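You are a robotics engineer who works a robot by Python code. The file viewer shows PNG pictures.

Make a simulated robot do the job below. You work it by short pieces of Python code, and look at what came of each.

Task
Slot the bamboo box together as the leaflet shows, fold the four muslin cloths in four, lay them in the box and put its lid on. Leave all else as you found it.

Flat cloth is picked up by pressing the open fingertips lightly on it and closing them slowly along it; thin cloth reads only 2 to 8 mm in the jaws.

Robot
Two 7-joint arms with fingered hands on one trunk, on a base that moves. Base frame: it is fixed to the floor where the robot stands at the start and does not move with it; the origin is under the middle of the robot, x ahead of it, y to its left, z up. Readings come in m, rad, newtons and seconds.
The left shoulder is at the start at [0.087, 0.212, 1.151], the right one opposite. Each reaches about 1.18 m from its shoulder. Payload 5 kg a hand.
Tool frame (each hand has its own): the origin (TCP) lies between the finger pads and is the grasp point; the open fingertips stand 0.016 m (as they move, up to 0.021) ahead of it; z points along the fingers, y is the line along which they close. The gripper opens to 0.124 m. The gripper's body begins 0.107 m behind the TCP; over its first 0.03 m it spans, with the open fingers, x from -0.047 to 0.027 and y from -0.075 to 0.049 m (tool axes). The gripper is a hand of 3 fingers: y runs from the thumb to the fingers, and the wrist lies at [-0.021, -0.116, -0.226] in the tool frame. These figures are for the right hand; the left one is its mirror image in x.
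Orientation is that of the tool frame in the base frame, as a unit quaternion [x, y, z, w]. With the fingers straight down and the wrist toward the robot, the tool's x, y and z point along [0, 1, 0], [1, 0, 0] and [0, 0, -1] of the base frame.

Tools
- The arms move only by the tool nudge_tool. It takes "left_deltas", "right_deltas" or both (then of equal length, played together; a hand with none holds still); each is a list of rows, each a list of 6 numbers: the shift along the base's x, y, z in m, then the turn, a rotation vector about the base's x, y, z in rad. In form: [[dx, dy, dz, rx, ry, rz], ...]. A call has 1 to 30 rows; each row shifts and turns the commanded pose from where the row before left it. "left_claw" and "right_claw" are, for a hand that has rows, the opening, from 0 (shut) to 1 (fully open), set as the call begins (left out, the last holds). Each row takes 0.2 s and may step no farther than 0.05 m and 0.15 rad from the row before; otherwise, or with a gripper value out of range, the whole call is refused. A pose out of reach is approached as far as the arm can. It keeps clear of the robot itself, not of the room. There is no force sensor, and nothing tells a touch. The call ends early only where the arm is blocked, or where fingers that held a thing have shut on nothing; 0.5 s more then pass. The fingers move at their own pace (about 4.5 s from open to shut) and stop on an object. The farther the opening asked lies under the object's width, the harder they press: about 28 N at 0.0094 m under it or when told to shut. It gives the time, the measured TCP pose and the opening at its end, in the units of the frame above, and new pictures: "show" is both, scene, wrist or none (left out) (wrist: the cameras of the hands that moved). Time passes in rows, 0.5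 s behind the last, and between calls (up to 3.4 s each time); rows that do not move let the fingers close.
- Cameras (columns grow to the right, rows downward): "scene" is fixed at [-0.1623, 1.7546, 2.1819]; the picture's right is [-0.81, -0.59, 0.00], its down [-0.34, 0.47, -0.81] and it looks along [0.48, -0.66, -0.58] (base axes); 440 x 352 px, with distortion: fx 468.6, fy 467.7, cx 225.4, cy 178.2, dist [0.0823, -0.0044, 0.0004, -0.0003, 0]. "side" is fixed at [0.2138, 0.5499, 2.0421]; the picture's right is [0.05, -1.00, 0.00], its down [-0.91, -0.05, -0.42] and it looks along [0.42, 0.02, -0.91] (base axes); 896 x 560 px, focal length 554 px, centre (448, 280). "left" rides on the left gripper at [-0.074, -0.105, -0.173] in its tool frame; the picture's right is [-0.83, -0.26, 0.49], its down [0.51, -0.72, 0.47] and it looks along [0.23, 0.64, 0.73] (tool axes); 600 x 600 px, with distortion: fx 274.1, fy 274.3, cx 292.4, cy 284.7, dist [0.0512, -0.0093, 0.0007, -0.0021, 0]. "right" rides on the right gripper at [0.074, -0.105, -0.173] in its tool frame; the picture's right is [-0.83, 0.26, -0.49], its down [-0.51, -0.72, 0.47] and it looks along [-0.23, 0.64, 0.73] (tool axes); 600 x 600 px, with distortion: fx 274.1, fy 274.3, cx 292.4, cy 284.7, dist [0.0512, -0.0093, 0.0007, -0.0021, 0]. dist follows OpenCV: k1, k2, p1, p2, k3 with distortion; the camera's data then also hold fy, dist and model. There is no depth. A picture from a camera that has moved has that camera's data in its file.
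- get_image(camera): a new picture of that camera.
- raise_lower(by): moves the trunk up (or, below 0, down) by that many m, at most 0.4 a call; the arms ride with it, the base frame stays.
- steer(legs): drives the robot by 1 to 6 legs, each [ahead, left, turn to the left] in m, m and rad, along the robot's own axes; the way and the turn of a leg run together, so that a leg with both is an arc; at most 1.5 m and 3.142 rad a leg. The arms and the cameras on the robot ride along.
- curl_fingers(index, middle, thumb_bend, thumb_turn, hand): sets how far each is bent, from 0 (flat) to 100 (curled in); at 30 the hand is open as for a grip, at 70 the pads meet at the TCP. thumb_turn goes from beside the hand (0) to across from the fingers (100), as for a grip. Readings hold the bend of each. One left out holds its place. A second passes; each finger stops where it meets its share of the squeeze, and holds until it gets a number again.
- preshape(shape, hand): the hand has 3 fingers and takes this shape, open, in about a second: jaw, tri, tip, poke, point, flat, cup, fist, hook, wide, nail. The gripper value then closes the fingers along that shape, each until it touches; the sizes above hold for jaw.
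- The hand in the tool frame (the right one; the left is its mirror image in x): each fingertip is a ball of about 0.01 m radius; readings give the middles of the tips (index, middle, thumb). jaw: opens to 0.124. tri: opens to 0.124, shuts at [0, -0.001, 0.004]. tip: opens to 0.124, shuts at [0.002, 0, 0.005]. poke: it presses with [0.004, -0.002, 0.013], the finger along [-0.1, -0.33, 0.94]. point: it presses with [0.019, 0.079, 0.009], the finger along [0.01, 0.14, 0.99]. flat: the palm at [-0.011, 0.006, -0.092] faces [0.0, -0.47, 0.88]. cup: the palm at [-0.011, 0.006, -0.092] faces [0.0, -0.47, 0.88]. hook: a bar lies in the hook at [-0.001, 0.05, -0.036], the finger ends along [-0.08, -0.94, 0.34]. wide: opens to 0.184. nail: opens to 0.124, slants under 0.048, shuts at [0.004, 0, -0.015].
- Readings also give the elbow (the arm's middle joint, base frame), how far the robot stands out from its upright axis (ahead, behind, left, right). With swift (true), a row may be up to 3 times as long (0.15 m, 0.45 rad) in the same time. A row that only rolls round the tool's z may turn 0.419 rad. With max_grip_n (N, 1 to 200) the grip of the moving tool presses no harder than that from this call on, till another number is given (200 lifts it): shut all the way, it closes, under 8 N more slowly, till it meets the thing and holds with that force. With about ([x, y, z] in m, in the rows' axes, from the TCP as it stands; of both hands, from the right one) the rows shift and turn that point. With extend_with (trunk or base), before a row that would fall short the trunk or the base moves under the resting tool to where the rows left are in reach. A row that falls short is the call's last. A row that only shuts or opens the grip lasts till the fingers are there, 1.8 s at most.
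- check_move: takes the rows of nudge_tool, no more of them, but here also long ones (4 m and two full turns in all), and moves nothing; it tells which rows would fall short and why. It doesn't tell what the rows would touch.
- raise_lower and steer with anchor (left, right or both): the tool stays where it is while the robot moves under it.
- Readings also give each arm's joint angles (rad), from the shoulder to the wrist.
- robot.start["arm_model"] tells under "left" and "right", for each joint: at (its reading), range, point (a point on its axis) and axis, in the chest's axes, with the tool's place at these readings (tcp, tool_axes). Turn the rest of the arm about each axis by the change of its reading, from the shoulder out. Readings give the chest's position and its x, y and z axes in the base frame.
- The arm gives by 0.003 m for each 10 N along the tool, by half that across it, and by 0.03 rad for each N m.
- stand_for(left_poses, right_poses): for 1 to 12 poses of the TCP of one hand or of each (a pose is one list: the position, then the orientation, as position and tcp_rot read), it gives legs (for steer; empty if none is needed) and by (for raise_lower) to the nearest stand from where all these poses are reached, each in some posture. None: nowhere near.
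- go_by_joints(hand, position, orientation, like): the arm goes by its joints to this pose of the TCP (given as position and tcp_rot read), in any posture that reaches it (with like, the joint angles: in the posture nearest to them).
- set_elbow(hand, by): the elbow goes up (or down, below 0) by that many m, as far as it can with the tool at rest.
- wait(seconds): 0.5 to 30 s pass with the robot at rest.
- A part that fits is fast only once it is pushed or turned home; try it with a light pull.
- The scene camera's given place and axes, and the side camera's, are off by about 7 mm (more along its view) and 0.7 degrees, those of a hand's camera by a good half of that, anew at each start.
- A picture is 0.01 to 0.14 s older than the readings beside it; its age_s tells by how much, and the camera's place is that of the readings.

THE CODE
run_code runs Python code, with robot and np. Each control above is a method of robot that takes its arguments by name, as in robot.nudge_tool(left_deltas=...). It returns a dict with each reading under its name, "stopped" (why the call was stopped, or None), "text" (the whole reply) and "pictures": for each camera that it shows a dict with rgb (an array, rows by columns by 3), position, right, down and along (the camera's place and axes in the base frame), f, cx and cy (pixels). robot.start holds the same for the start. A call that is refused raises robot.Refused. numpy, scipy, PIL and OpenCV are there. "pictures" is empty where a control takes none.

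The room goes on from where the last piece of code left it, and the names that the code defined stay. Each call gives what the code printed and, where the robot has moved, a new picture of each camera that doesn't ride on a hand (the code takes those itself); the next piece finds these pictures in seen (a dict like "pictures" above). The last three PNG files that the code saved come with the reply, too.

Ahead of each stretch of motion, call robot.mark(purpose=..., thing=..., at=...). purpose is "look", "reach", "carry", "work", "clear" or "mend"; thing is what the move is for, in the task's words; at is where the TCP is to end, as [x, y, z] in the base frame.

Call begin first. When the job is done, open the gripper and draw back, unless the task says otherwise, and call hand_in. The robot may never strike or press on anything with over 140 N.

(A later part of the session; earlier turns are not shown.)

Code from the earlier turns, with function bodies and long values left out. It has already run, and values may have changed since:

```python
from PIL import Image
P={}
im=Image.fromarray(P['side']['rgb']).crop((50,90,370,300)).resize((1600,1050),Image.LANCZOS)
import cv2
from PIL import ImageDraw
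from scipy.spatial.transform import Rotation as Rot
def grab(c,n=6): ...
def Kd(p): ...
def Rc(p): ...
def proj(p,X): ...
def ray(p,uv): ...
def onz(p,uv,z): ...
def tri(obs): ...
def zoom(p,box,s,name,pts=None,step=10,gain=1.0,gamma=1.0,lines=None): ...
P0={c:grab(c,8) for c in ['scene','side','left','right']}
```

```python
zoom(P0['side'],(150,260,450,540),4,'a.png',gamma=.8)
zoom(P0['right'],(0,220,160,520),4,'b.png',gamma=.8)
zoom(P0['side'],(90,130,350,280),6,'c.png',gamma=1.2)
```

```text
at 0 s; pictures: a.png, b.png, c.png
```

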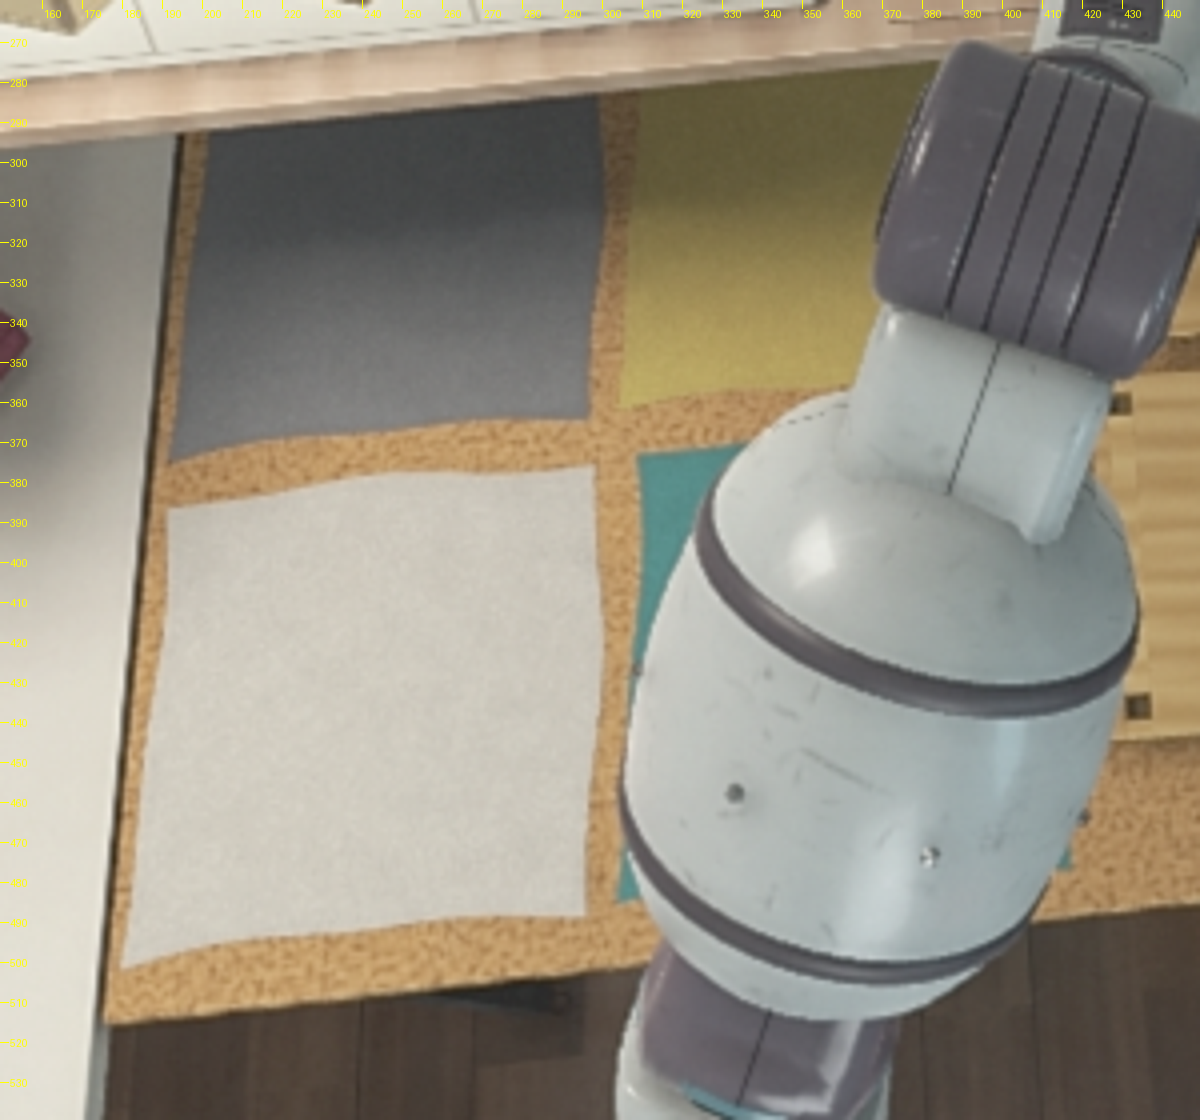

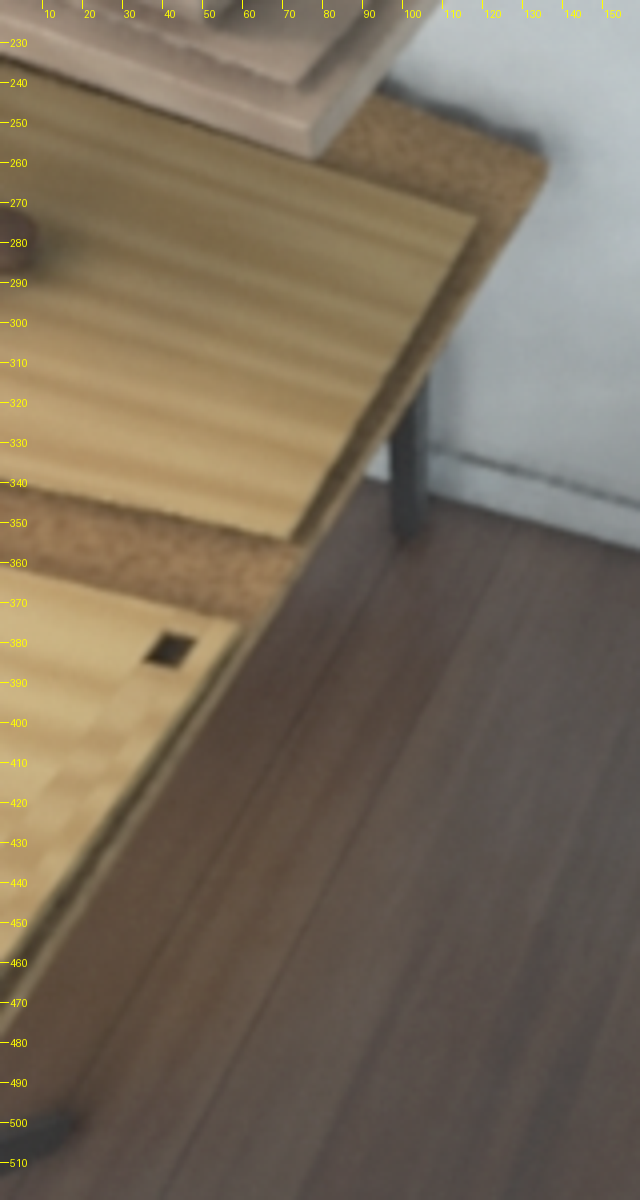

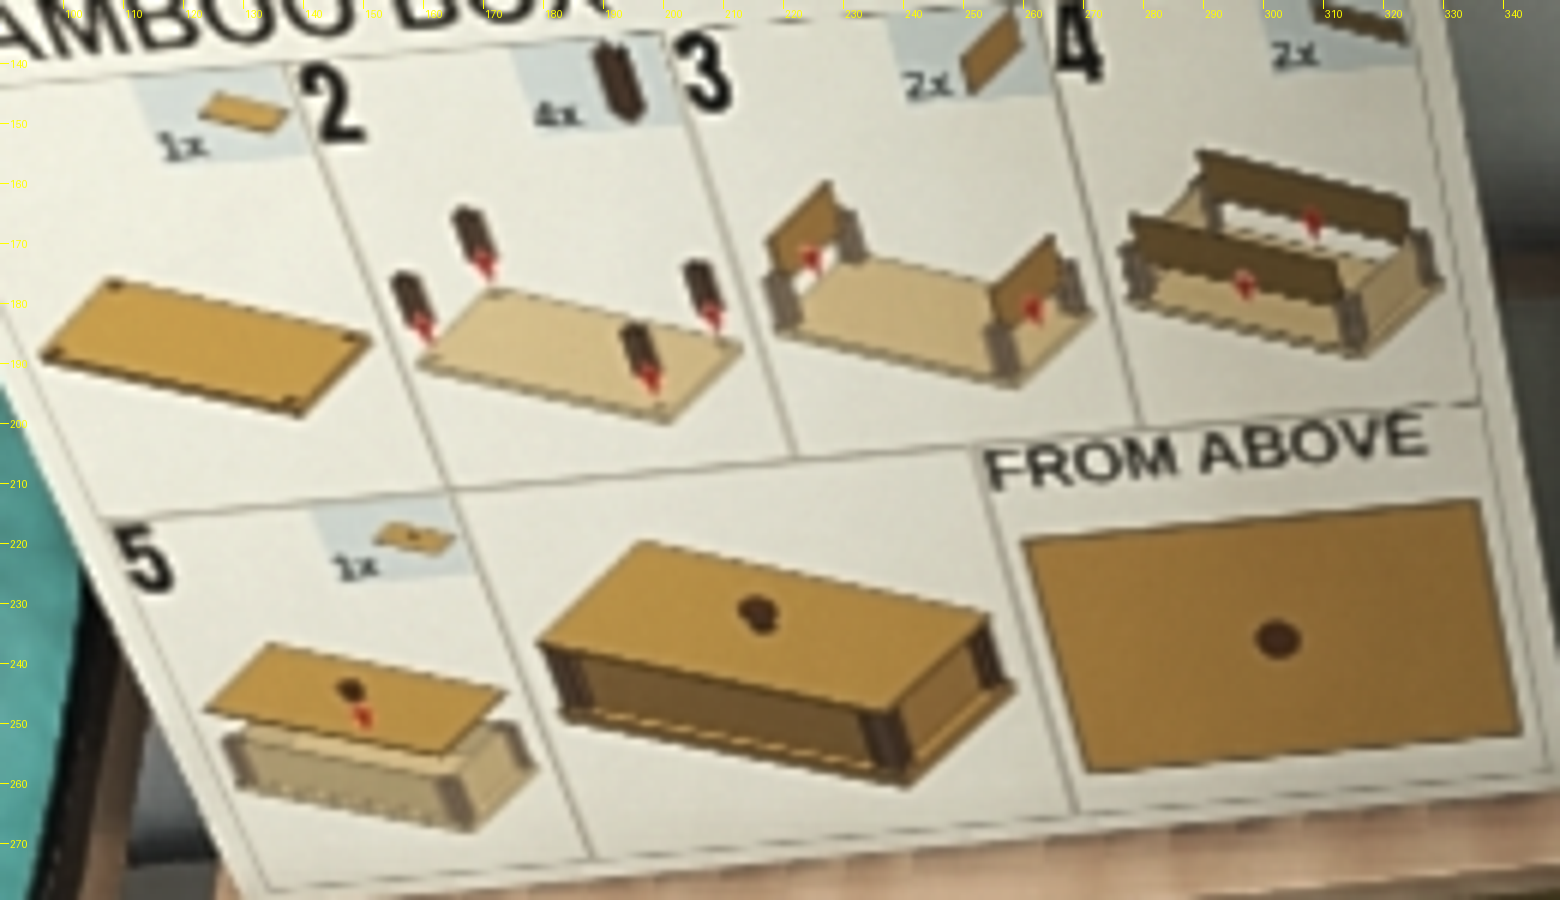

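```python
obs0={
'hFL':dict(side=(429.3,360.3),left=(382.6,404.2),scene=(238.7,260.8)),
'hFR':dict(side=(556.7,351.3),left=(519.5,320.7),right=(41.7,381.8),scene=(269.5,218.3)),
'hNL':dict(side=(433.8,436.0),left=(448.0,509.5),scene=(278.5,276.3)),
'hNR':dict(side=(568.6,425.8),scene=(305.8,231.3)),
'bFR':dict(side=(563,344.2),left=(519.5,308.8),right=(59.5,375)),
'lNR':dict(side=(557,328),left=(496.5,297),right=(71.5,354),scene=(258.5,213.7)),
'lFR':dict(left=(421.5,245.3),right=(118.3,273.5)),
'lNL':dict(left=(367,392),scene=(229,261)),
'lFL':dict(left=(320.5,326),scene=(185.5,247)),
'knob':dict(side=(482.8,295.3),left=(393.8,309.5),scene=(223.3,226.5)),
'p1':dict(side=(563.7,212.3),left=(422,121),right=(28,154)),
'p2':dict(side=(557.5,188),left=(394,111),right=(60,130.5)),
'p3':dict(side=(552.7,164.5),left=(371,103),right=(87,112)),
'p4':dict(side=(548,141.7),left=(350,95.5),right=(107.5,95)),
'shNR':dict(side=(585.5,250.5),left=(485,165.5),right=(77,251),scene=(253,153.5)),
'shFR':dict(side=(562.5,153),right=(153,157)),
'L2R':dict(side=(519.3,162.2),left=(331.5,138.3),right=(44,86),scene=(206.5,140.7)),
'L1R':dict(side=(523,181.5),left=(346.5,146.7),right=(19.5,100),scene=(216,143.7)),
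'S2R':dict(side=(492.7,204.3),left=(325,188.7)),
'S1R':dict(side=(496.3,224.5),left=(341.7,202.8)),
'S2L':dict(side=(407.5,211.3),scene=(198.7,174.3)),
'S1L':dict(side=(409.5,232.7),scene=(209,177)),
'tealFL':dict(side=(309,373.3),left=(279.5,477),scene=(204.7,313.5)),
'whFR':dict(side=(298,375.8),scene=(201.5,319.5),left=(270.5,487)),
'grNR':dict(side=(296.3,363.8),scene=(194,317),left=(265.5,471)),
'tealFR':dict(left=(370.7,418.3),scene=(235.3,270)),
'tealNL':dict(side=(304,484.7),scene=(266,343.5)),
'tealNR':dict(side=(417.3,476.3),scene=(292.7,294.3),left=(467,597)),
'tabFR':dict(right=(136.5,260)),
}
for k,o in obs0.items():
    if len(o)>1:
        X,e=tri([(P0[c],uv) for c,uv in o.items()]); print(k,X,dict(zip(o.keys(),[tuple(x) for x in np.array(e).tolist()])))
```

```text
hFL [0.5964 0.6122 0.7818] {'side': (0.7, -2.9), 'left': (-1.6, 0.2), 'scene': (1.7, 1.0)}
hFR [0.6342 0.3083 0.7788] {'side': (1.9, -2.4), 'left': (-0.0, -0.2), 'right': (-1.4, -3.3), 'scene': (1.8, 1.4)}
hNL [0.4223 0.5896 0.7841] {'side': (1.2, -2.7), 'left': (-2.3, 0.7), 'scene': (1.5, 0.7)}
hNR [0.4589 0.2956 0.7898] {'side': (-0.9, -2.8), 'scene': (1.4, 0.4)}
bFR [0.6538 0.2915 0.7649] {'side': (1.2, -1.0), 'left': (0.3, 2.2), 'right': (-0.0, -0.8)}
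lNR [0.6963 0.3044 0.7715] {'side': (1.8, -2.5), 'left': (-0.0, -0.6), 'right': (-1.6, -2.8), 'scene': (1.8, 1.6)}
lFR [0.8995 0.3439 0.7689] {'left': (0.2, 0.1), 'right': (0.1, -0.2)}
lNL [0.6353 0.6312 0.7755] {'left': (-1.5, -1.7), 'scene': (1.0, 0.5)}
lFL [0.8356 0.674  0.7742] {'left': (-0.7, -1.0), 'scene': (0.6, 0.5)}
knob [0.7642 0.4913 0.7948] {'side': (0.6, -2.8), 'left': (-1.3, 0.4), 'scene': (1.5, 0.9)}
p1 [0.7596 0.3634 1.1865] {'side': (2.9, -1.1), 'left': (-4.3, 2.0), 'right': (-3.2, 2.1)}
p2 [0.8122 0.3716 1.1866] {'side': (3.6, -1.3), 'left': (-4.6, 1.9), 'right': (-3.2, 2.6)}
p3 [0.8657 0.3788 1.1861] {'side': (3.5, -1.4), 'left': (-4.2, 1.4), 'right': (-2.9, 2.9)}
p4 [0.918  0.3875 1.1879] {'side': (3.1, -1.5), 'left': (-3.1, 1.1), 'right': (-2.5, 2.5)}
shNR [0.74   0.3048 1.089 ] {'side': (1.9, -2.6), 'left': (-4.5, -0.4), 'right': (-0.7, -1.4), 'scene': (1.8, 1.6)}
shFR [0.9726 0.3431 1.0886] {'side': (0.9, -2.1), 'right': (-2.0, 1.5)}
L2R [0.8855 0.4432 1.1699] {'side': (1.7, -3.7), 'left': (-3.9, 0.3), 'right': (0.4, 2.0), 'scene': (1.5, 1.4)}
L1R [0.8409 0.4363 1.1692] {'side': (1.7, -3.6), 'left': (-4.4, 1.1), 'right': (0.7, 2.0), 'scene': (1.6, 1.1)}
S2R [0.7756 0.4924 1.1742] {'side': (2.2, 0.0), 'left': (-2.4, 1.9)}
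S1R [0.7333 0.485  1.173 ] {'side': (2.2, 0.1), 'left': (-2.8, 1.9)}
S2L [0.76   0.6539 1.1726] {'side': (-0.5, -3.2), 'scene': (1.2, 1.0)}
S1L [0.7154 0.6468 1.174 ] {'side': (-0.7, -3.9), 'scene': (1.5, 1.1)}
tealFL [0.5537 0.8934 0.7676] {'side': (1.0, -2.6), 'left': (-1.4, 0.1), 'scene': (1.6, 1.2)}
whFR [0.5456 0.92   0.7673] {'side': (0.3, -2.3), 'scene': (2.0, 1.2), 'left': (-1.3, -1.1)}
grNR [0.5757 0.9278 0.7663] {'side': (0.9, -2.7), 'scene': (1.7, 1.3), 'left': (-1.4, 0.0)}
tealFR [0.5894 0.6493 0.7665] {'left': (-1.9, -2.3), 'scene': (1.2, 0.5)}
tealNL [0.3067 0.8675 0.7715] {'side': (-0.4, -2.6), 'scene': (1.5, 0.6)}
tealNR [0.336  0.6225 0.771 ] {'side': (0.3, -2.3), 'scene': (2.2, 0.5), 'left': (-3.8, -2.9)}
at 0 s; pictures: none, as the robot has not moved
```

```python
from scipy.optimize import least_squares
def adj(p,d):
    # d: 3 shift + 3 rotvec, in the camera's own axes
    q=dict(p); R=Rc(p); q['position']=np.array(p['position'])+R.T@d[:3]
    R2=Rot.from_rotvec(d[3:6]).as_matrix().T@R
    q['right'],q['down'],q['along']=R2; return q
cams=['scene','side','left','right']
keys=[k for k in obs0 if len(obs0[k])>1]
X0=np.array([tri([(P0[c],uv) for c,uv in obs0[k].items()])[0] for k in keys])
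sig={'scene':(0.006,0.009),'side':(0.006,0.009),'left':(0.004,0.006),'right':(0.004,0.006)}
def res(x):
    r=[];C={}
    for i,c in enumerate(cams):
        d=x[6*i:6*i+6]; C[c]=adj(P0[c],d); r+=list(d[:3]/sig[c][0])+list(d[3:]/sig[c][1])
    X=x[24:].reshape(-1,3)
    for j,k in enumerate(keys):
        for c,uv in obs0[k].items(): r+=list((proj(C[c],X[j])[0]-uv)/0.5)
    return np.array(r)
s=least_squares(res,np.r_[np.zeros(24),X0.ravel()],loss='soft_l1')
D0={c:s.x[6*i:6*i+6] for i,c in enumerate(cams)}
C0={c:adj(P0[c],D0[c]) for c in cams}
print(D0)
W={}
for k in keys:
    X,e=tri([(C0[c],uv) for c,uv in obs0[k].items()]); W[k]=X; print(k,X,np.array(e).tolist())
for nm,uv in dict(tabNL=(175.5,515),tabN1=(300,502),tabN2=(500,478),tabN3=(555,473),tabR=(581,440),tabL=(194,293)).items():
    print(nm,onz(C0['side'],uv,0.767))
print(onz(C0['right'],(136.5,260),0.767))
zoom(P0['scene'],(240,0,440,352),4,'a.png',gamma=.5,step=20)
zoom(P0['side'],(0,0,896,560),2,'b.png',gamma=.6,step=40)
```

```text
{'scene': array([ 0.0038, -0.0008,  0.0004, -0.0017,  0.0048,  0.0011]), 'side': array([ 0.0045,  0.0011, -0.0054,  0.0037,  0.0046,  0.0016]), 'left': array([-0.0064, -0.0012, -0.0005,  0.0008,  0.0169, -0.0033]), 'right': array([-0.003 ,  0.0012,  0.0061, -0.0015,  0.0015,  0.0005])}
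hFL [0.5947 0.6042 0.778 ] [[-0.2, -0.2], [0.3, 0.1], [0.0, -0.0]]
hFR [0.6318 0.3009 0.7787] [[0.2, -0.2], [0.2, 0.1], [-0.2, -0.2], [0.0, 0.1]]
hNL [0.4195 0.5823 0.7796] [[0.1, 0.1], [0.3, 0.5], [-0.2, -0.0]]
hNR [0.4571 0.2805 0.778 ] [[0.0, 0.1], [-0.1, -0.0]]
bFR [0.6514 0.2855 0.7772] [[-0.1, -0.4], [0.2, 0.3], [-0.0, 0.2]]
lNR [0.6935 0.2969 0.7723] [[0.2, -0.2], [0.3, -0.3], [-0.4, -0.2], [0.1, 0.2]]
lFR [0.8934 0.338  0.7774] [[-0.0, -0.0], [-0.0, 0.0]]
lNL [0.6298 0.6246 0.773 ] [[0.2, 0.2], [-0.1, -0.1]]
lFL [0.8293 0.6662 0.7727] [[0.3, 0.4], [-0.2, -0.2]]
knob [0.7633 0.4817 0.7907] [[-0.1, -0.1], [0.4, 0.3], [-0.1, -0.1]]
p1 [0.7605 0.3575 1.188 ] [[0.3, -0.1], [-0.1, 0.6], [-0.3, -0.4]]
p2 [0.813  0.3659 1.1879] [[0.9, 0.0], [-1.1, 0.7], [-0.5, -0.0]]
p3 [0.8663 0.3731 1.1872] [[0.8, 0.2], [-1.2, 0.4], [-0.1, 0.3]]
p4 [0.9186 0.3818 1.1888] [[0.2, 0.3], [-0.5, 0.2], [0.3, -0.1]]
shNR [0.7367 0.2985 1.0913] [[-0.3, -0.1], [0.1, -0.3], [0.3, -0.1], [0.1, 0.1]]
shFR [0.9668 0.3349 1.0958] [[-0.1, 0.3], [0.3, -0.2]]
L2R [0.8814 0.4366 1.1713] [[-0.3, -0.2], [0.1, -0.5], [0.1, 0.2], [0.1, 0.1]]
L1R [0.8372 0.4297 1.1705] [[-0.3, -0.2], [0.1, 0.3], [0.1, 0.5], [0.1, -0.2]]
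S2R [0.7806 0.4869 1.1732] [[-0.3, -0.0], [0.3, -0.2]]
S1R [0.7382 0.4796 1.1717] [[-0.2, -0.0], [0.3, -0.2]]
S2L [0.7588 0.6439 1.1697] [[0.1, 0.3], [-0.1, -0.1]]
S1L [0.7142 0.6368 1.1708] [[-0.1, -0.4], [0.1, 0.1]]
tealFL [0.5527 0.8861 0.764 ] [[0.4, -0.0], [-0.2, 0.3], [-0.1, 0.1]]
whFR [0.5447 0.9127 0.7636] [[-0.3, 0.2], [0.3, 0.1], [-0.2, -0.9]]
grNR [0.575  0.9203 0.7625] [[0.4, -0.1], [0.1, 0.1], [-0.4, 0.1]]
tealFR [0.5839 0.6429 0.7636] [[-0.2, -0.2], [0.1, 0.1]]
tealNL [0.3047 0.8594 0.7631] [[0.0, 0.2], [-0.1, -0.1]]
tealNR [0.3326 0.616  0.7667] [[-1.0, 0.7], [0.5, -0.2], [-1.0, -3.3]]
tabNL [[0.2314 1.1215 0.767 ]]
tabN1 [[0.2698 0.8616 0.767 ]]
tabN2 [[0.3395 0.4332 0.767 ]]
tabN3 [[0.3558 0.3126 0.767 ]]
tabR [[0.4293 0.2518 0.767 ]]
tabL [[0.7434 1.2075 0.767 ]]
[[0.9568 0.3324 0.767 ]]
at 0 s; pictures: a.png, b.png
```

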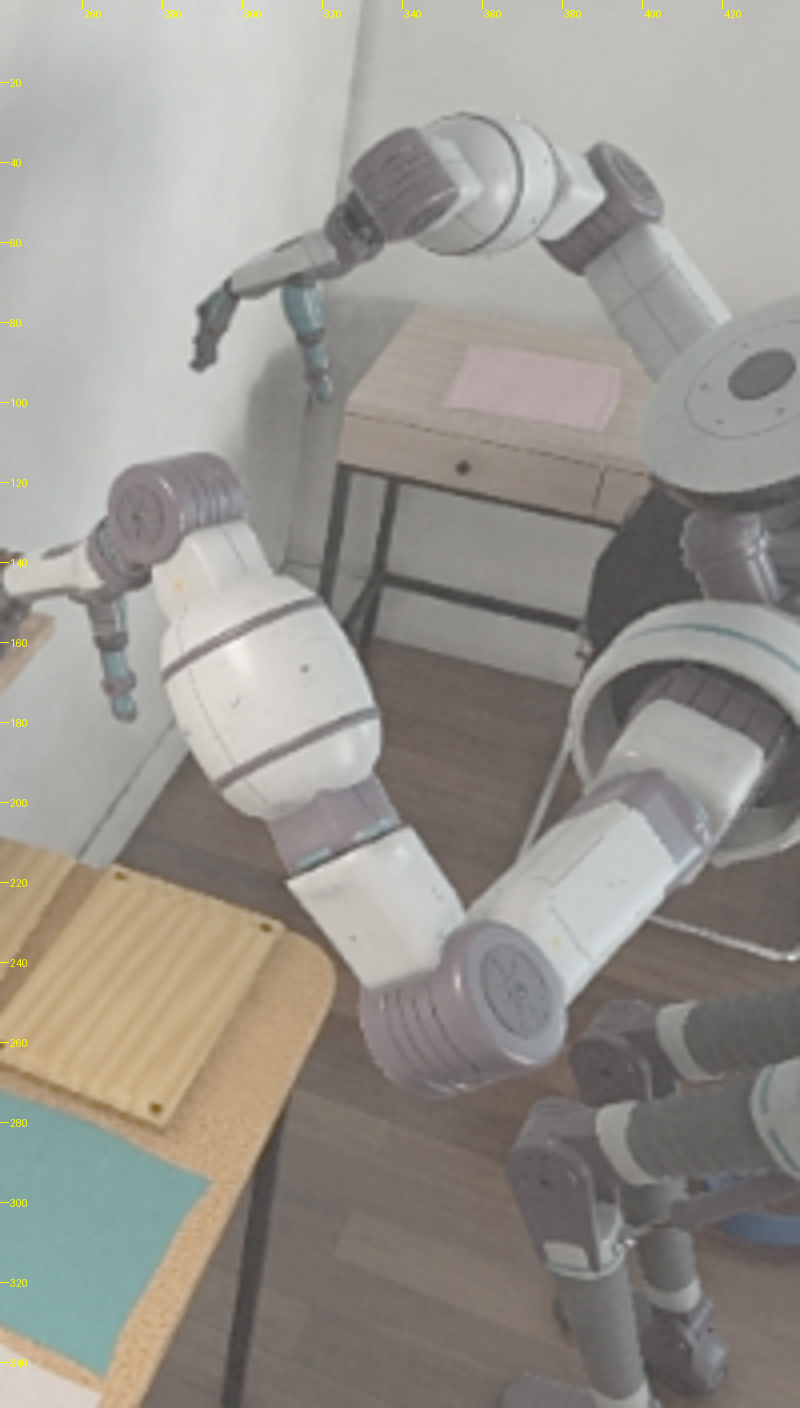

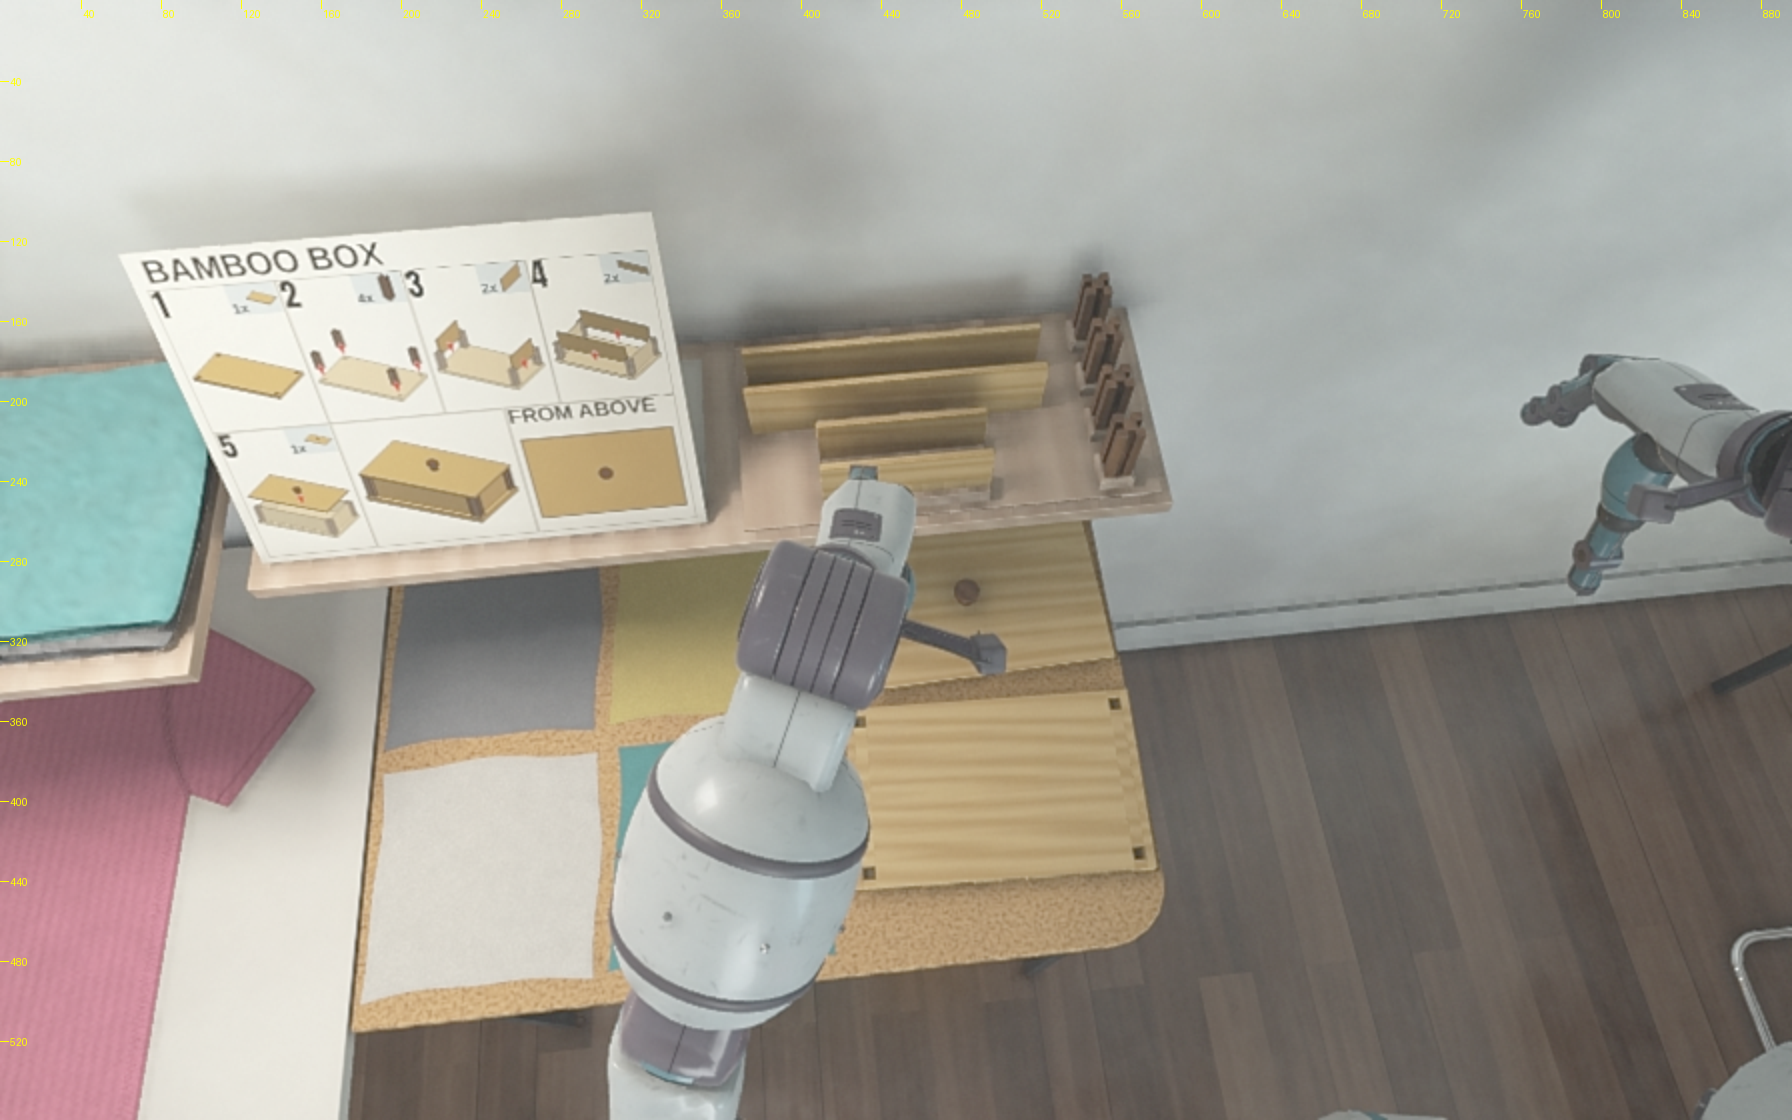

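```python
TH=np.radians(9.2); RT=Rot.from_euler('z',TH).as_matrix()   # table frame (u,v,z) -> base
def T2B(p): return np.array(p,float)@RT.T
def B2T(p): return np.array(p,float)@RT
for k in W: print(k,B2T(W[k]))
print('blue thing',B2T(onz(C0['scene'],(430,305),0.0)),B2T(onz(C0['scene'],(430,305),0.2)),'knee',B2T(onz(C0['scene'],(372,285),0.5)),'toe',B2T(onz(C0['scene'],(366,348),0.03)))
print('floor seen',B2T(onz(C0['scene'],[(280,351),(439,351)],0.0)))
print('shelf2',B2T(onz(C0['side'],[(100,337),(0,345)],1.1)), B2T(tri([(C0['side'],(100,337)),(C0['scene'],(155,302))])[0]))
print('leaflet',[B2T(tri([(C0['side'],a),(C0['scene'],b)])[0]) for a,b in [((326,106),(156,139.5)),((353.5,261),(196,210))]])
AM=robot.start['arm_model']
def fk(hand,q,st,allpts=False):
    m=AM[hand]; R=np.eye(3); t=np.zeros(3); pts=[]
    for i in range(7):
        a=np.array(m['axis'][i]); a/=np.linalg.norm(a); p=np.array(m['point'][i])
        pts.append(R@p+t)
        Ri=Rot.from_rotvec(a*(q[i]-m['at'][i])).as_matrix()
        t=t+R@(p-Ri@p); R=R@Ri
    Cx=np.array(st['chest axes']).T; c=np.array(st['chest position'])
    pos=Cx@(R@np.array(m['tcp'])+t)+c; Rt=Cx@R@np.array(m['tool_axes']).T
    if allpts: return pos,Rt,np.array(pts)@Cx.T+c
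    return pos,Rt
S=robot.start
for h in ['left','right']:
    print(fk(h,S[h+'_joint angles'],S,True))
def Rtool(yaw,pitch=0,roll=0):
    # fingers down; yaw 0: tool y along +u (wrist to the robot). pitch>0: fingers lean toward +u; roll>0: fingers lean toward +v. degrees, table frame
    R0=np.array([[0,1,0],[1,0,0],[0,0,-1.]]).T
    return RT@Rot.from_euler('x',roll,degrees=True).as_matrix()@Rot.from_euler('y',-pitch,degrees=True).as_matrix()@Rot.from_euler('z',yaw,degrees=True).as_matrix()@R0
def pose(pT,R): return list(T2B(pT))+list(Rot.from_matrix(R).as_quat())
rp=[pose((0.968,0.23,1.17),Rtool(90,20)),pose((0.968,0.23,1.23),Rtool(90,20)),pose((0.496,0.204,0.84),Rtool(90,20)),pose((0.507,0.508,0.84),Rtool(90,20)),pose((0.684,0.5,0.84),Rtool(90,20)),pose((0.94,0.435,1.16),Rtool(0)),pose((0.5,0.355,0.84),Rtool(0))]
print(robot.stand_for(right_poses=rp))
```

```text
hFL [0.6836 0.5013 0.778 ]
hFR [0.6718 0.1961 0.7787]
hNL [0.5072 0.5078 0.7796]
hNR [0.496  0.2038 0.778 ]
bFR [0.6886 0.1776 0.7772]
lNR [0.7321 0.1822 0.7723]
lFR [0.9359 0.1908 0.7774]
lNL [0.7215 0.5159 0.773 ]
lFL [0.9251 0.525  0.7727]
knob [0.8305 0.3534 0.7907]
p1 [0.8079 0.2313 1.188 ]
p2 [0.861  0.2312 1.1879]
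p3 [0.9148 0.2298 1.1872]
p4 [0.9678 0.2301 1.1888]
shNR [0.7749 0.1768 1.0913]
shFR [1.0079 0.176  1.0958]
L2R [0.9398 0.29   1.1713]
L1R [0.8951 0.2903 1.1705]
S2R [0.8484 0.3558 1.1732]
S1R [0.8054 0.3554 1.1717]
S2L [0.852  0.5143 1.1697]
S1L [0.8068 0.5144 1.1708]
tealFL [0.6872 0.7863 0.764 ]
whFR [0.6836 0.8138 0.7636]
grNR [0.7147 0.8165 0.7625]
tealFR [0.6792 0.5413 0.7636]
tealNL [0.4382 0.7996 0.7631]
tealNR [0.4268 0.5549 0.7667]
blue thing [[-0.1234 -0.3817  0.    ]] [[-0.1013 -0.1858  0.2   ]] knee [[0.1802 0.1101 0.5   ]] toe [[0.1343 0.0919 0.03  ]]
floor seen [[ 0.5278  0.2934  0.    ]
 [-0.2005 -0.0904  0.    ]]
shelf2 [[0.6934 1.0857 1.1   ]
 [0.6977 1.2604 1.1   ]] [0.6807 1.0659 1.1328]
leaflet [array([0.9484, 0.627 , 1.355 ]), array([0.8   , 0.6277, 1.0972])]
(array([0.5582, 0.577 , 1.2349]), array([[-0.0013,  1.    ,  0.0044],
       [ 1.    ,  0.0014,  0.0044],
       [ 0.0045,  0.0045, -0.9999]]), array([[0.0873, 0.1278, 1.1513],
       [0.0873, 0.2116, 1.1513],
       [0.0873, 0.3551, 1.1517],
       [0.1143, 0.69  , 1.1759],
       [0.2242, 0.6837, 1.2714],
       [0.4414, 0.5971, 1.46  ],
       [0.4747, 0.5974, 1.4162]]))
(array([0.643 , 0.0542, 1.3103]), array([[ 0.0049,  0.9999,  0.0059],
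       [ 1.    , -0.0049,  0.0041],
       [ 0.0042,  0.0059, -0.9999]]), array([[ 0.0873, -0.1281,  1.1513],
       [ 0.0873, -0.2118,  1.1513],
       [ 0.1977, -0.2728,  1.2199],
       [ 0.4642, -0.3829,  1.3938],
       [ 0.5036, -0.2554,  1.4524],
       [ 0.5259,  0.0325,  1.535 ],
       [ 0.5592,  0.0325,  1.4912]]))
{'stopped': None, 'text': 'legs: [[0.15, 0.075, 0.0], [0.0, 0.0, 0.262]]\nby: 0.1', 'legs': [[0.15, 0.075, 0.0], [0.0, 0.0, 0.262]], 'by': 0.1, 'pictures': {}}
at 0 s; pictures: scene, side
```

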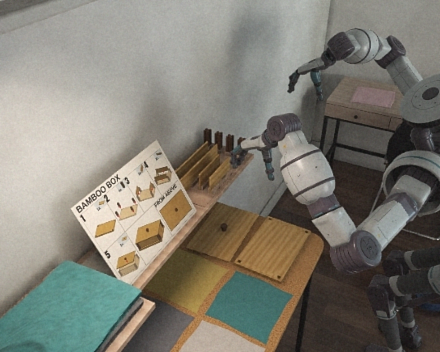

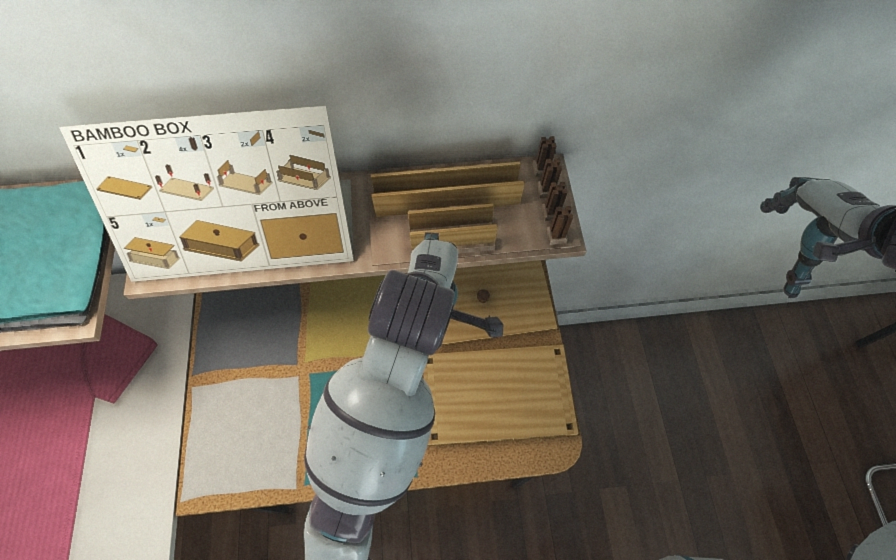

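```python
def stand(u,v,dz=0,hd=TH):
    R=Rot.from_euler('z',hd).as_matrix()
    return {'chest axes':(R@np.array(S['chest axes']).T).T,'chest position':T2B((u,v,dz))+R@np.array(S['chest position'])}
def ik(hand,pos,R,st,q0,w=0.02):
    rg=np.array(AM[hand]['range']); mid=rg.mean(1); half=(rg[:,1]-rg[:,0])/2
    def f(q):
        p,Rt=fk(hand,q,st)
        return np.r_[(p-pos)*10,Rot.from_matrix(Rt@R.T).as_rotvec()*3,w*((q-mid)/half)**3,0.003*(q-q0)]
    s=least_squares(f,np.clip(q0,rg[:,0]+1e-3,rg[:,1]-1e-3),bounds=(rg[:,0],rg[:,1]))
    r=f(s.x); return s.x,np.linalg.norm(r[:3])/10,np.linalg.norm(r[3:6])/3,np.min(np.minimum(s.x-rg[:,0],rg[:,1]-s.x))
tests=[('p1',(0.808,0.23,1.17),Rtool(90,20)),('p4',(0.968,0.23,1.17),Rtool(90,20)),('p4up',(0.968,0.23,1.23),Rtool(90,20)),('FR',(0.672,0.196,0.84),Rtool(90,20)),('NR',(0.496,0.204,0.84),Rtool(90,20)),('NL',(0.507,0.508,0.84),Rtool(90,20)),('FL',(0.684,0.5,0.84),Rtool(90,20)),('SL',(0.595,0.505,0.84),Rtool(90,0)),('S1',(0.805,0.435,1.16),Rtool(0)),('L2up',(0.94,0.435,1.24),Rtool(0)),('LN',(0.5,0.355,0.84),Rtool(0)),('lid',(0.83,0.353,0.8),Rtool(0))]
for sv in [(0,0.35,0),(0,0.45,0),(0.04,0.4,0.08)]:
    st=stand(*sv); q=np.array(S['right_joint angles']); print(sv)
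    for n,p,R in tests:
        q,ep,er,mg=ik('right',T2B(p),R,st,q); print('  ',n,np.round(q,2),round(ep,4),round(er,3),'margin',round(mg,2),'elbow',B2T(fk('right',q,st,True)[2][3]).round(2))
```

```text
(0, 0.35, 0)
   p1 [ 2.15  0.71 -1.05  1.56  1.76 -1.39 -0.8 ] 0.0 0.0 margin 0.61 elbow [ 0.47 -0.15  1.17]
   p4 [ 2.21  0.41 -1.05  0.91  1.71 -1.46 -1.16] 0.0 0.0 margin 0.55 elbow [ 0.54 -0.03  1.2 ]
   p4up [ 2.3   0.36 -1.04  0.8   1.72 -1.52 -1.18] 0.0 0.0 margin 0.48 elbow [ 0.54 -0.    1.24]
   FR [ 1.56  1.02 -1.06  2.05  1.47 -0.99 -0.79] 0.0 0.0 margin 0.46 elbow [ 0.33 -0.25  1.01]
   NR [ 1.39  1.24 -1.02  2.48  1.27 -0.92 -0.51] 0.0 0.0 margin 0.03 elbow [ 0.23 -0.3   1.04]
   NL [ 1.72  0.45 -1.41  2.28  0.84 -1.2   0.1 ] 0.0 0.0 margin 0.24 elbow [ 0.5  -0.04  0.97]
   FL [ 1.74  0.44 -1.3   1.88  1.09 -1.06 -0.3 ] 0.0 0.0 margin 0.63 elbow [ 0.5  -0.03  0.99]
   SL [ 1.77  0.44 -1.32  1.91  1.39 -1.12 -0.19] 0.0 0.0 margin 0.61 elbow [ 0.51 -0.03  0.99]
   S1 [ 2.42  0.34 -1.44  1.57  1.22 -1.57  1.21] 0.0 0.0 margin 0.44 elbow [0.53 0.01 1.28]
   L2up [ 2.44  0.12 -1.34  0.97  1.18 -1.52  0.82] 0.0 0.0 margin 0.48 elbow [0.54 0.11 1.3 ]
   LN [ 2.13  0.56 -1.81  2.49  0.76 -1.68  1.96] 0.0 0.0 margin 0.03 elbow [ 0.51 -0.08  1.13]
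   lid [ 1.88  0.5  -1.48  1.68  0.73 -1.32  1.25] 0.0 0.0 margin 0.68 elbow [ 0.51 -0.06  1.04]
(0, 0.45, 0)
   p1 [ 2.14  0.84 -1.03  1.52  1.84 -1.44 -0.95] 0.0 0.0 margin 0.57 elbow [ 0.43 -0.1   1.17]
   p4 [ 2.22  0.51 -1.05  0.86  1.76 -1.52 -1.29] 0.0 0.0 margin 0.49 elbow [0.52 0.03 1.2 ]
   p4up [ 2.32  0.45 -1.05  0.73  1.76 -1.58 -1.31] 0.0 0.0 margin 0.42 elbow [0.52 0.06 1.24]
   FR [ 1.46  1.17 -0.96  2.    1.65 -0.99 -1.03] 0.0 0.0 margin 0.51 elbow [ 0.27 -0.19  1.03]
   NR [ 1.22  1.5  -0.88  2.42  1.58 -0.76 -0.88] 0.0 0.0 margin 0.09 elbow [ 0.14 -0.24  1.12]
   NL [ 1.63  0.69 -1.29  2.39  0.92 -1.16 -0.05] 0.0 0.0 margin 0.12 elbow [ 0.43 -0.04  0.97]
   FL [ 1.69  0.63 -1.23  1.98  1.18 -1.05 -0.43] 0.0 0.0 margin 0.54 elbow [ 0.46 -0.02  0.98]
   SL [ 1.73  0.64 -1.26  2.    1.47 -1.13 -0.31] 0.0 0.0 margin 0.51 elbow [ 0.46 -0.02  1.  ]
   S1 [ 2.39  0.52 -1.4   1.68  1.23 -1.57  1.12] 0.0 0.0 margin 0.44 elbow [0.5  0.03 1.26]
   L2up [ 2.42  0.3  -1.32  1.11  1.19 -1.53  0.77] 0.0 0.0 margin 0.48 elbow [0.54 0.13 1.29]
   LN [ 2.16  0.83 -1.86  2.51  0.76 -1.52  1.77] 0.0215 0.048 margin 0.0 elbow [ 0.44 -0.09  1.15]
   lid [ 1.83  0.68 -1.42  1.75  0.75 -1.27  1.14] 0.0 0.0 margin 0.74 elbow [ 0.46 -0.03  1.04]
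(0.04, 0.4, 0.08)
   p1 [ 2.01  0.88 -1.04  1.74  1.76 -1.31 -0.83] 0.0 0.0 margin 0.7 elbow [ 0.46 -0.16  1.2 ]
   p4 [ 2.07  0.6  -1.06  1.19  1.73 -1.38 -1.12] 0.0 0.0 margin 0.63 elbow [ 0.54 -0.06  1.22]
   p4up [ 2.16  0.57 -1.06  1.13  1.75 -1.44 -1.11] 0.0 0.0 margin 0.57 elbow [ 0.55 -0.05  1.26]
   FR [ 1.34  1.13 -1.02  2.08  1.45 -0.87 -0.92] 0.0 0.0 margin 0.43 elbow [ 0.3  -0.23  1.08]
   NR [ 1.05  1.38 -0.95  2.48  1.19 -0.71 -0.67] 0.0 0.0 margin 0.04 elbow [ 0.2  -0.28  1.14]
   NL [ 1.43  0.57 -1.35  2.36  0.66 -1.2  -0.03] 0.0 0.0 margin 0.15 elbow [ 0.45 -0.04  0.96]
   FL [ 1.55  0.55 -1.26  1.99  0.96 -1.03 -0.35] 0.0 0.0 margin 0.53 elbow [ 0.49 -0.03  1.  ]
   SL [ 1.59  0.55 -1.31  2.01  1.27 -1.09 -0.23] 0.0 0.0 margin 0.5 elbow [ 0.49 -0.03  1.02]
   S1 [ 2.33  0.49 -1.47  1.81  1.15 -1.55  1.31] 0.0 0.0 margin 0.46 elbow [ 0.56 -0.    1.32]
   L2up [ 2.36  0.33 -1.39  1.33  1.16 -1.51  0.98] 0.0 0.0 margin 0.5 elbow [0.58 0.07 1.34]
   LN [ 1.91  0.66 -1.9   2.51  0.5  -1.68  1.91] 0.0124 0.021 margin 0.0 elbow [ 0.51 -0.08  1.13]
   lid [ 1.7   0.61 -1.43  1.77  0.58 -1.28  1.25] 0.0 0.0 margin 0.72 elbow [ 0.5  -0.06  1.06]
at 0 s; pictures: none, as the robot has not moved
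```

```python
ST=dict(S)
LOG=[]
def upd(r):
    global ST
    for k,v in r.items():
        if k not in('pictures','text'): ST[k]=v
    return r
def tcp(h): return np.array(ST[h+'_position']),Rot.from_quat(ST[h+'_tcp_rot']).as_matrix()
def show(h=None):
    for hh in ([h] if h else ['left','right']):
        p,R=tcp(hh); print(hh,'uvz',B2T(p),'gap',ST[hh+'_finger_gap'],'q',np.round(ST[hh+'_joint angles'],2),'bend',ST[hh+'_bend'])
    print('t',ST['t'],'stopped',ST['stopped'],'base',ST['robot x, y, heading'],'chest',ST['chest position'])
def drive(u,v,hd=TH,**kw):
    x,y,h=ST['robot x, y, heading']; d=T2B((u,v,0))[:2]-[x,y]; a=h+(hd-h)/2
    leg=[d[0]*np.cos(a)+d[1]*np.sin(a),-d[0]*np.sin(a)+d[1]*np.cos(a),hd-h]
    print('leg',np.round(leg,3)); return upd(robot.steer(legs=[[float(z) for z in leg]],**kw))
robot.mark(purpose='reach',thing='corner posts of the bamboo box',at=[float(x) for x in T2B((0.60,0.40,1.31))])
r=drive(-0.04,0.35); print(r['text']); show()
```

```text
leg [-0.07   0.345  0.161]
t: 4.0
left_position: [0.3618, 0.9962, 1.2355]
left_tcp_rot: [0.647, 0.762, 0.004, 0.0]
left_finger_gap: 0.1237
left_shape: jaw
left_bend: [30.0, 30.0, 30.0, 97.0]
left_fingertips: [[-0.0097, 0.0703, 0.0047], [0.0151, 0.0711, 0.0045], [-0.0006, -0.0716, 0.0023]]
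left_joint angles: [0.75, 1.574, 0.539, 1.862, 1.587, -1.634, 0.291]
left_elbow: [-0.0941, 1.0361, 1.1759]
right_position: [0.5281, 0.4933, 1.311]
right_tcp_rot: [0.65, 0.76, 0.003, 0.001]
right_finger_gap: 0.1237
right_shape: jaw
right_bend: [30.0, 30.0, 30.0, 97.0]
right_fingertips: [[0.0091, 0.071, 0.0033], [-0.0166, 0.0728, 0.005], [-0.0002, -0.0724, 0.0013]]
right_joint angles: [2.7, 0.438, -1.37, 1.791, 1.52, -1.745, 1.346]
right_elbow: [0.422, 0.0331, 1.394]
trunk travel left (down, up): [-0.344, 0.22]
robot x, y, heading: [-0.0995, 0.3397, 0.161]
stands out: [0.74, 0.29, 0.76, 0.46]
chest position: [-0.028, 0.3485, 1.1624]
chest axes: [[0.8293, 0.1335, -0.5426], [-0.1592, 0.9872, -0.0004], [0.5356, 0.0867, 0.84]]
left uvz [0.5164 0.9255 1.2355] gap 0.1237 q [ 0.75  1.57  0.54  1.86  1.59 -1.63  0.29] bend [30.0, 30.0, 30.0, 97.0]
right uvz [0.6002 0.4025 1.311 ] gap 0.1237 q [ 2.7   0.44 -1.37  1.79  1.52 -1.74  1.35] bend [30.0, 30.0, 30.0, 97.0]
t 4.0 stopped None base [-0.0995, 0.3397, 0.161] chest [-0.028, 0.3485, 1.1624]
at 4 s; pictures: scene, side
```

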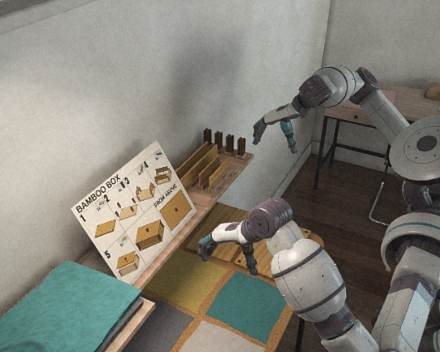

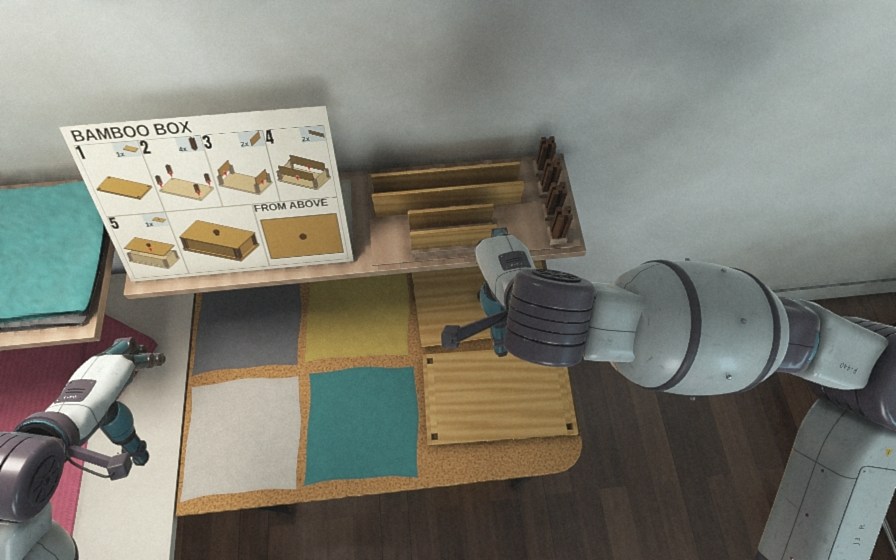

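```python
def snap(c,n=8):
    p=grab(c,n); p['cam']=c; p['t']=ST['t']
    if c in('left','right'): p['tp'],p['tR']=tcp(c); p['q']=np.array(ST[c+'_joint angles']); p['tips']=np.array(ST[c+'_fingertips'])
    LOG.append(p); return p
for c in cams:
    P0[c]['cam']=c
P1={c:snap(c) for c in cams}
for c in ['left','right']:
    p=P1[c]; print(c,(p['position']-p['tp'])@p['tR'],Rc(p)@p['tR'])
    zoom(p,(0,0,600,600),2,c+'.png',gamma=.8,step=20,pts=np.r_[proj(p,p['tips']@p['tR'].T+p['tp']),proj(adj(p,D0[c]),list(W.values()))])
```

```text
left [-0.0735 -0.1055 -0.1726] [[-0.83   -0.2623  0.4922]
 [ 0.5072 -0.722   0.4705]
 [ 0.232   0.6402  0.7324]]
right [ 0.074  -0.1056 -0.1734] [[-0.8302  0.2623 -0.492 ]
 [-0.5075 -0.7209  0.472 ]
 [-0.2308  0.6415  0.7315]]
at 4 s; pictures: left.png, right.png
```

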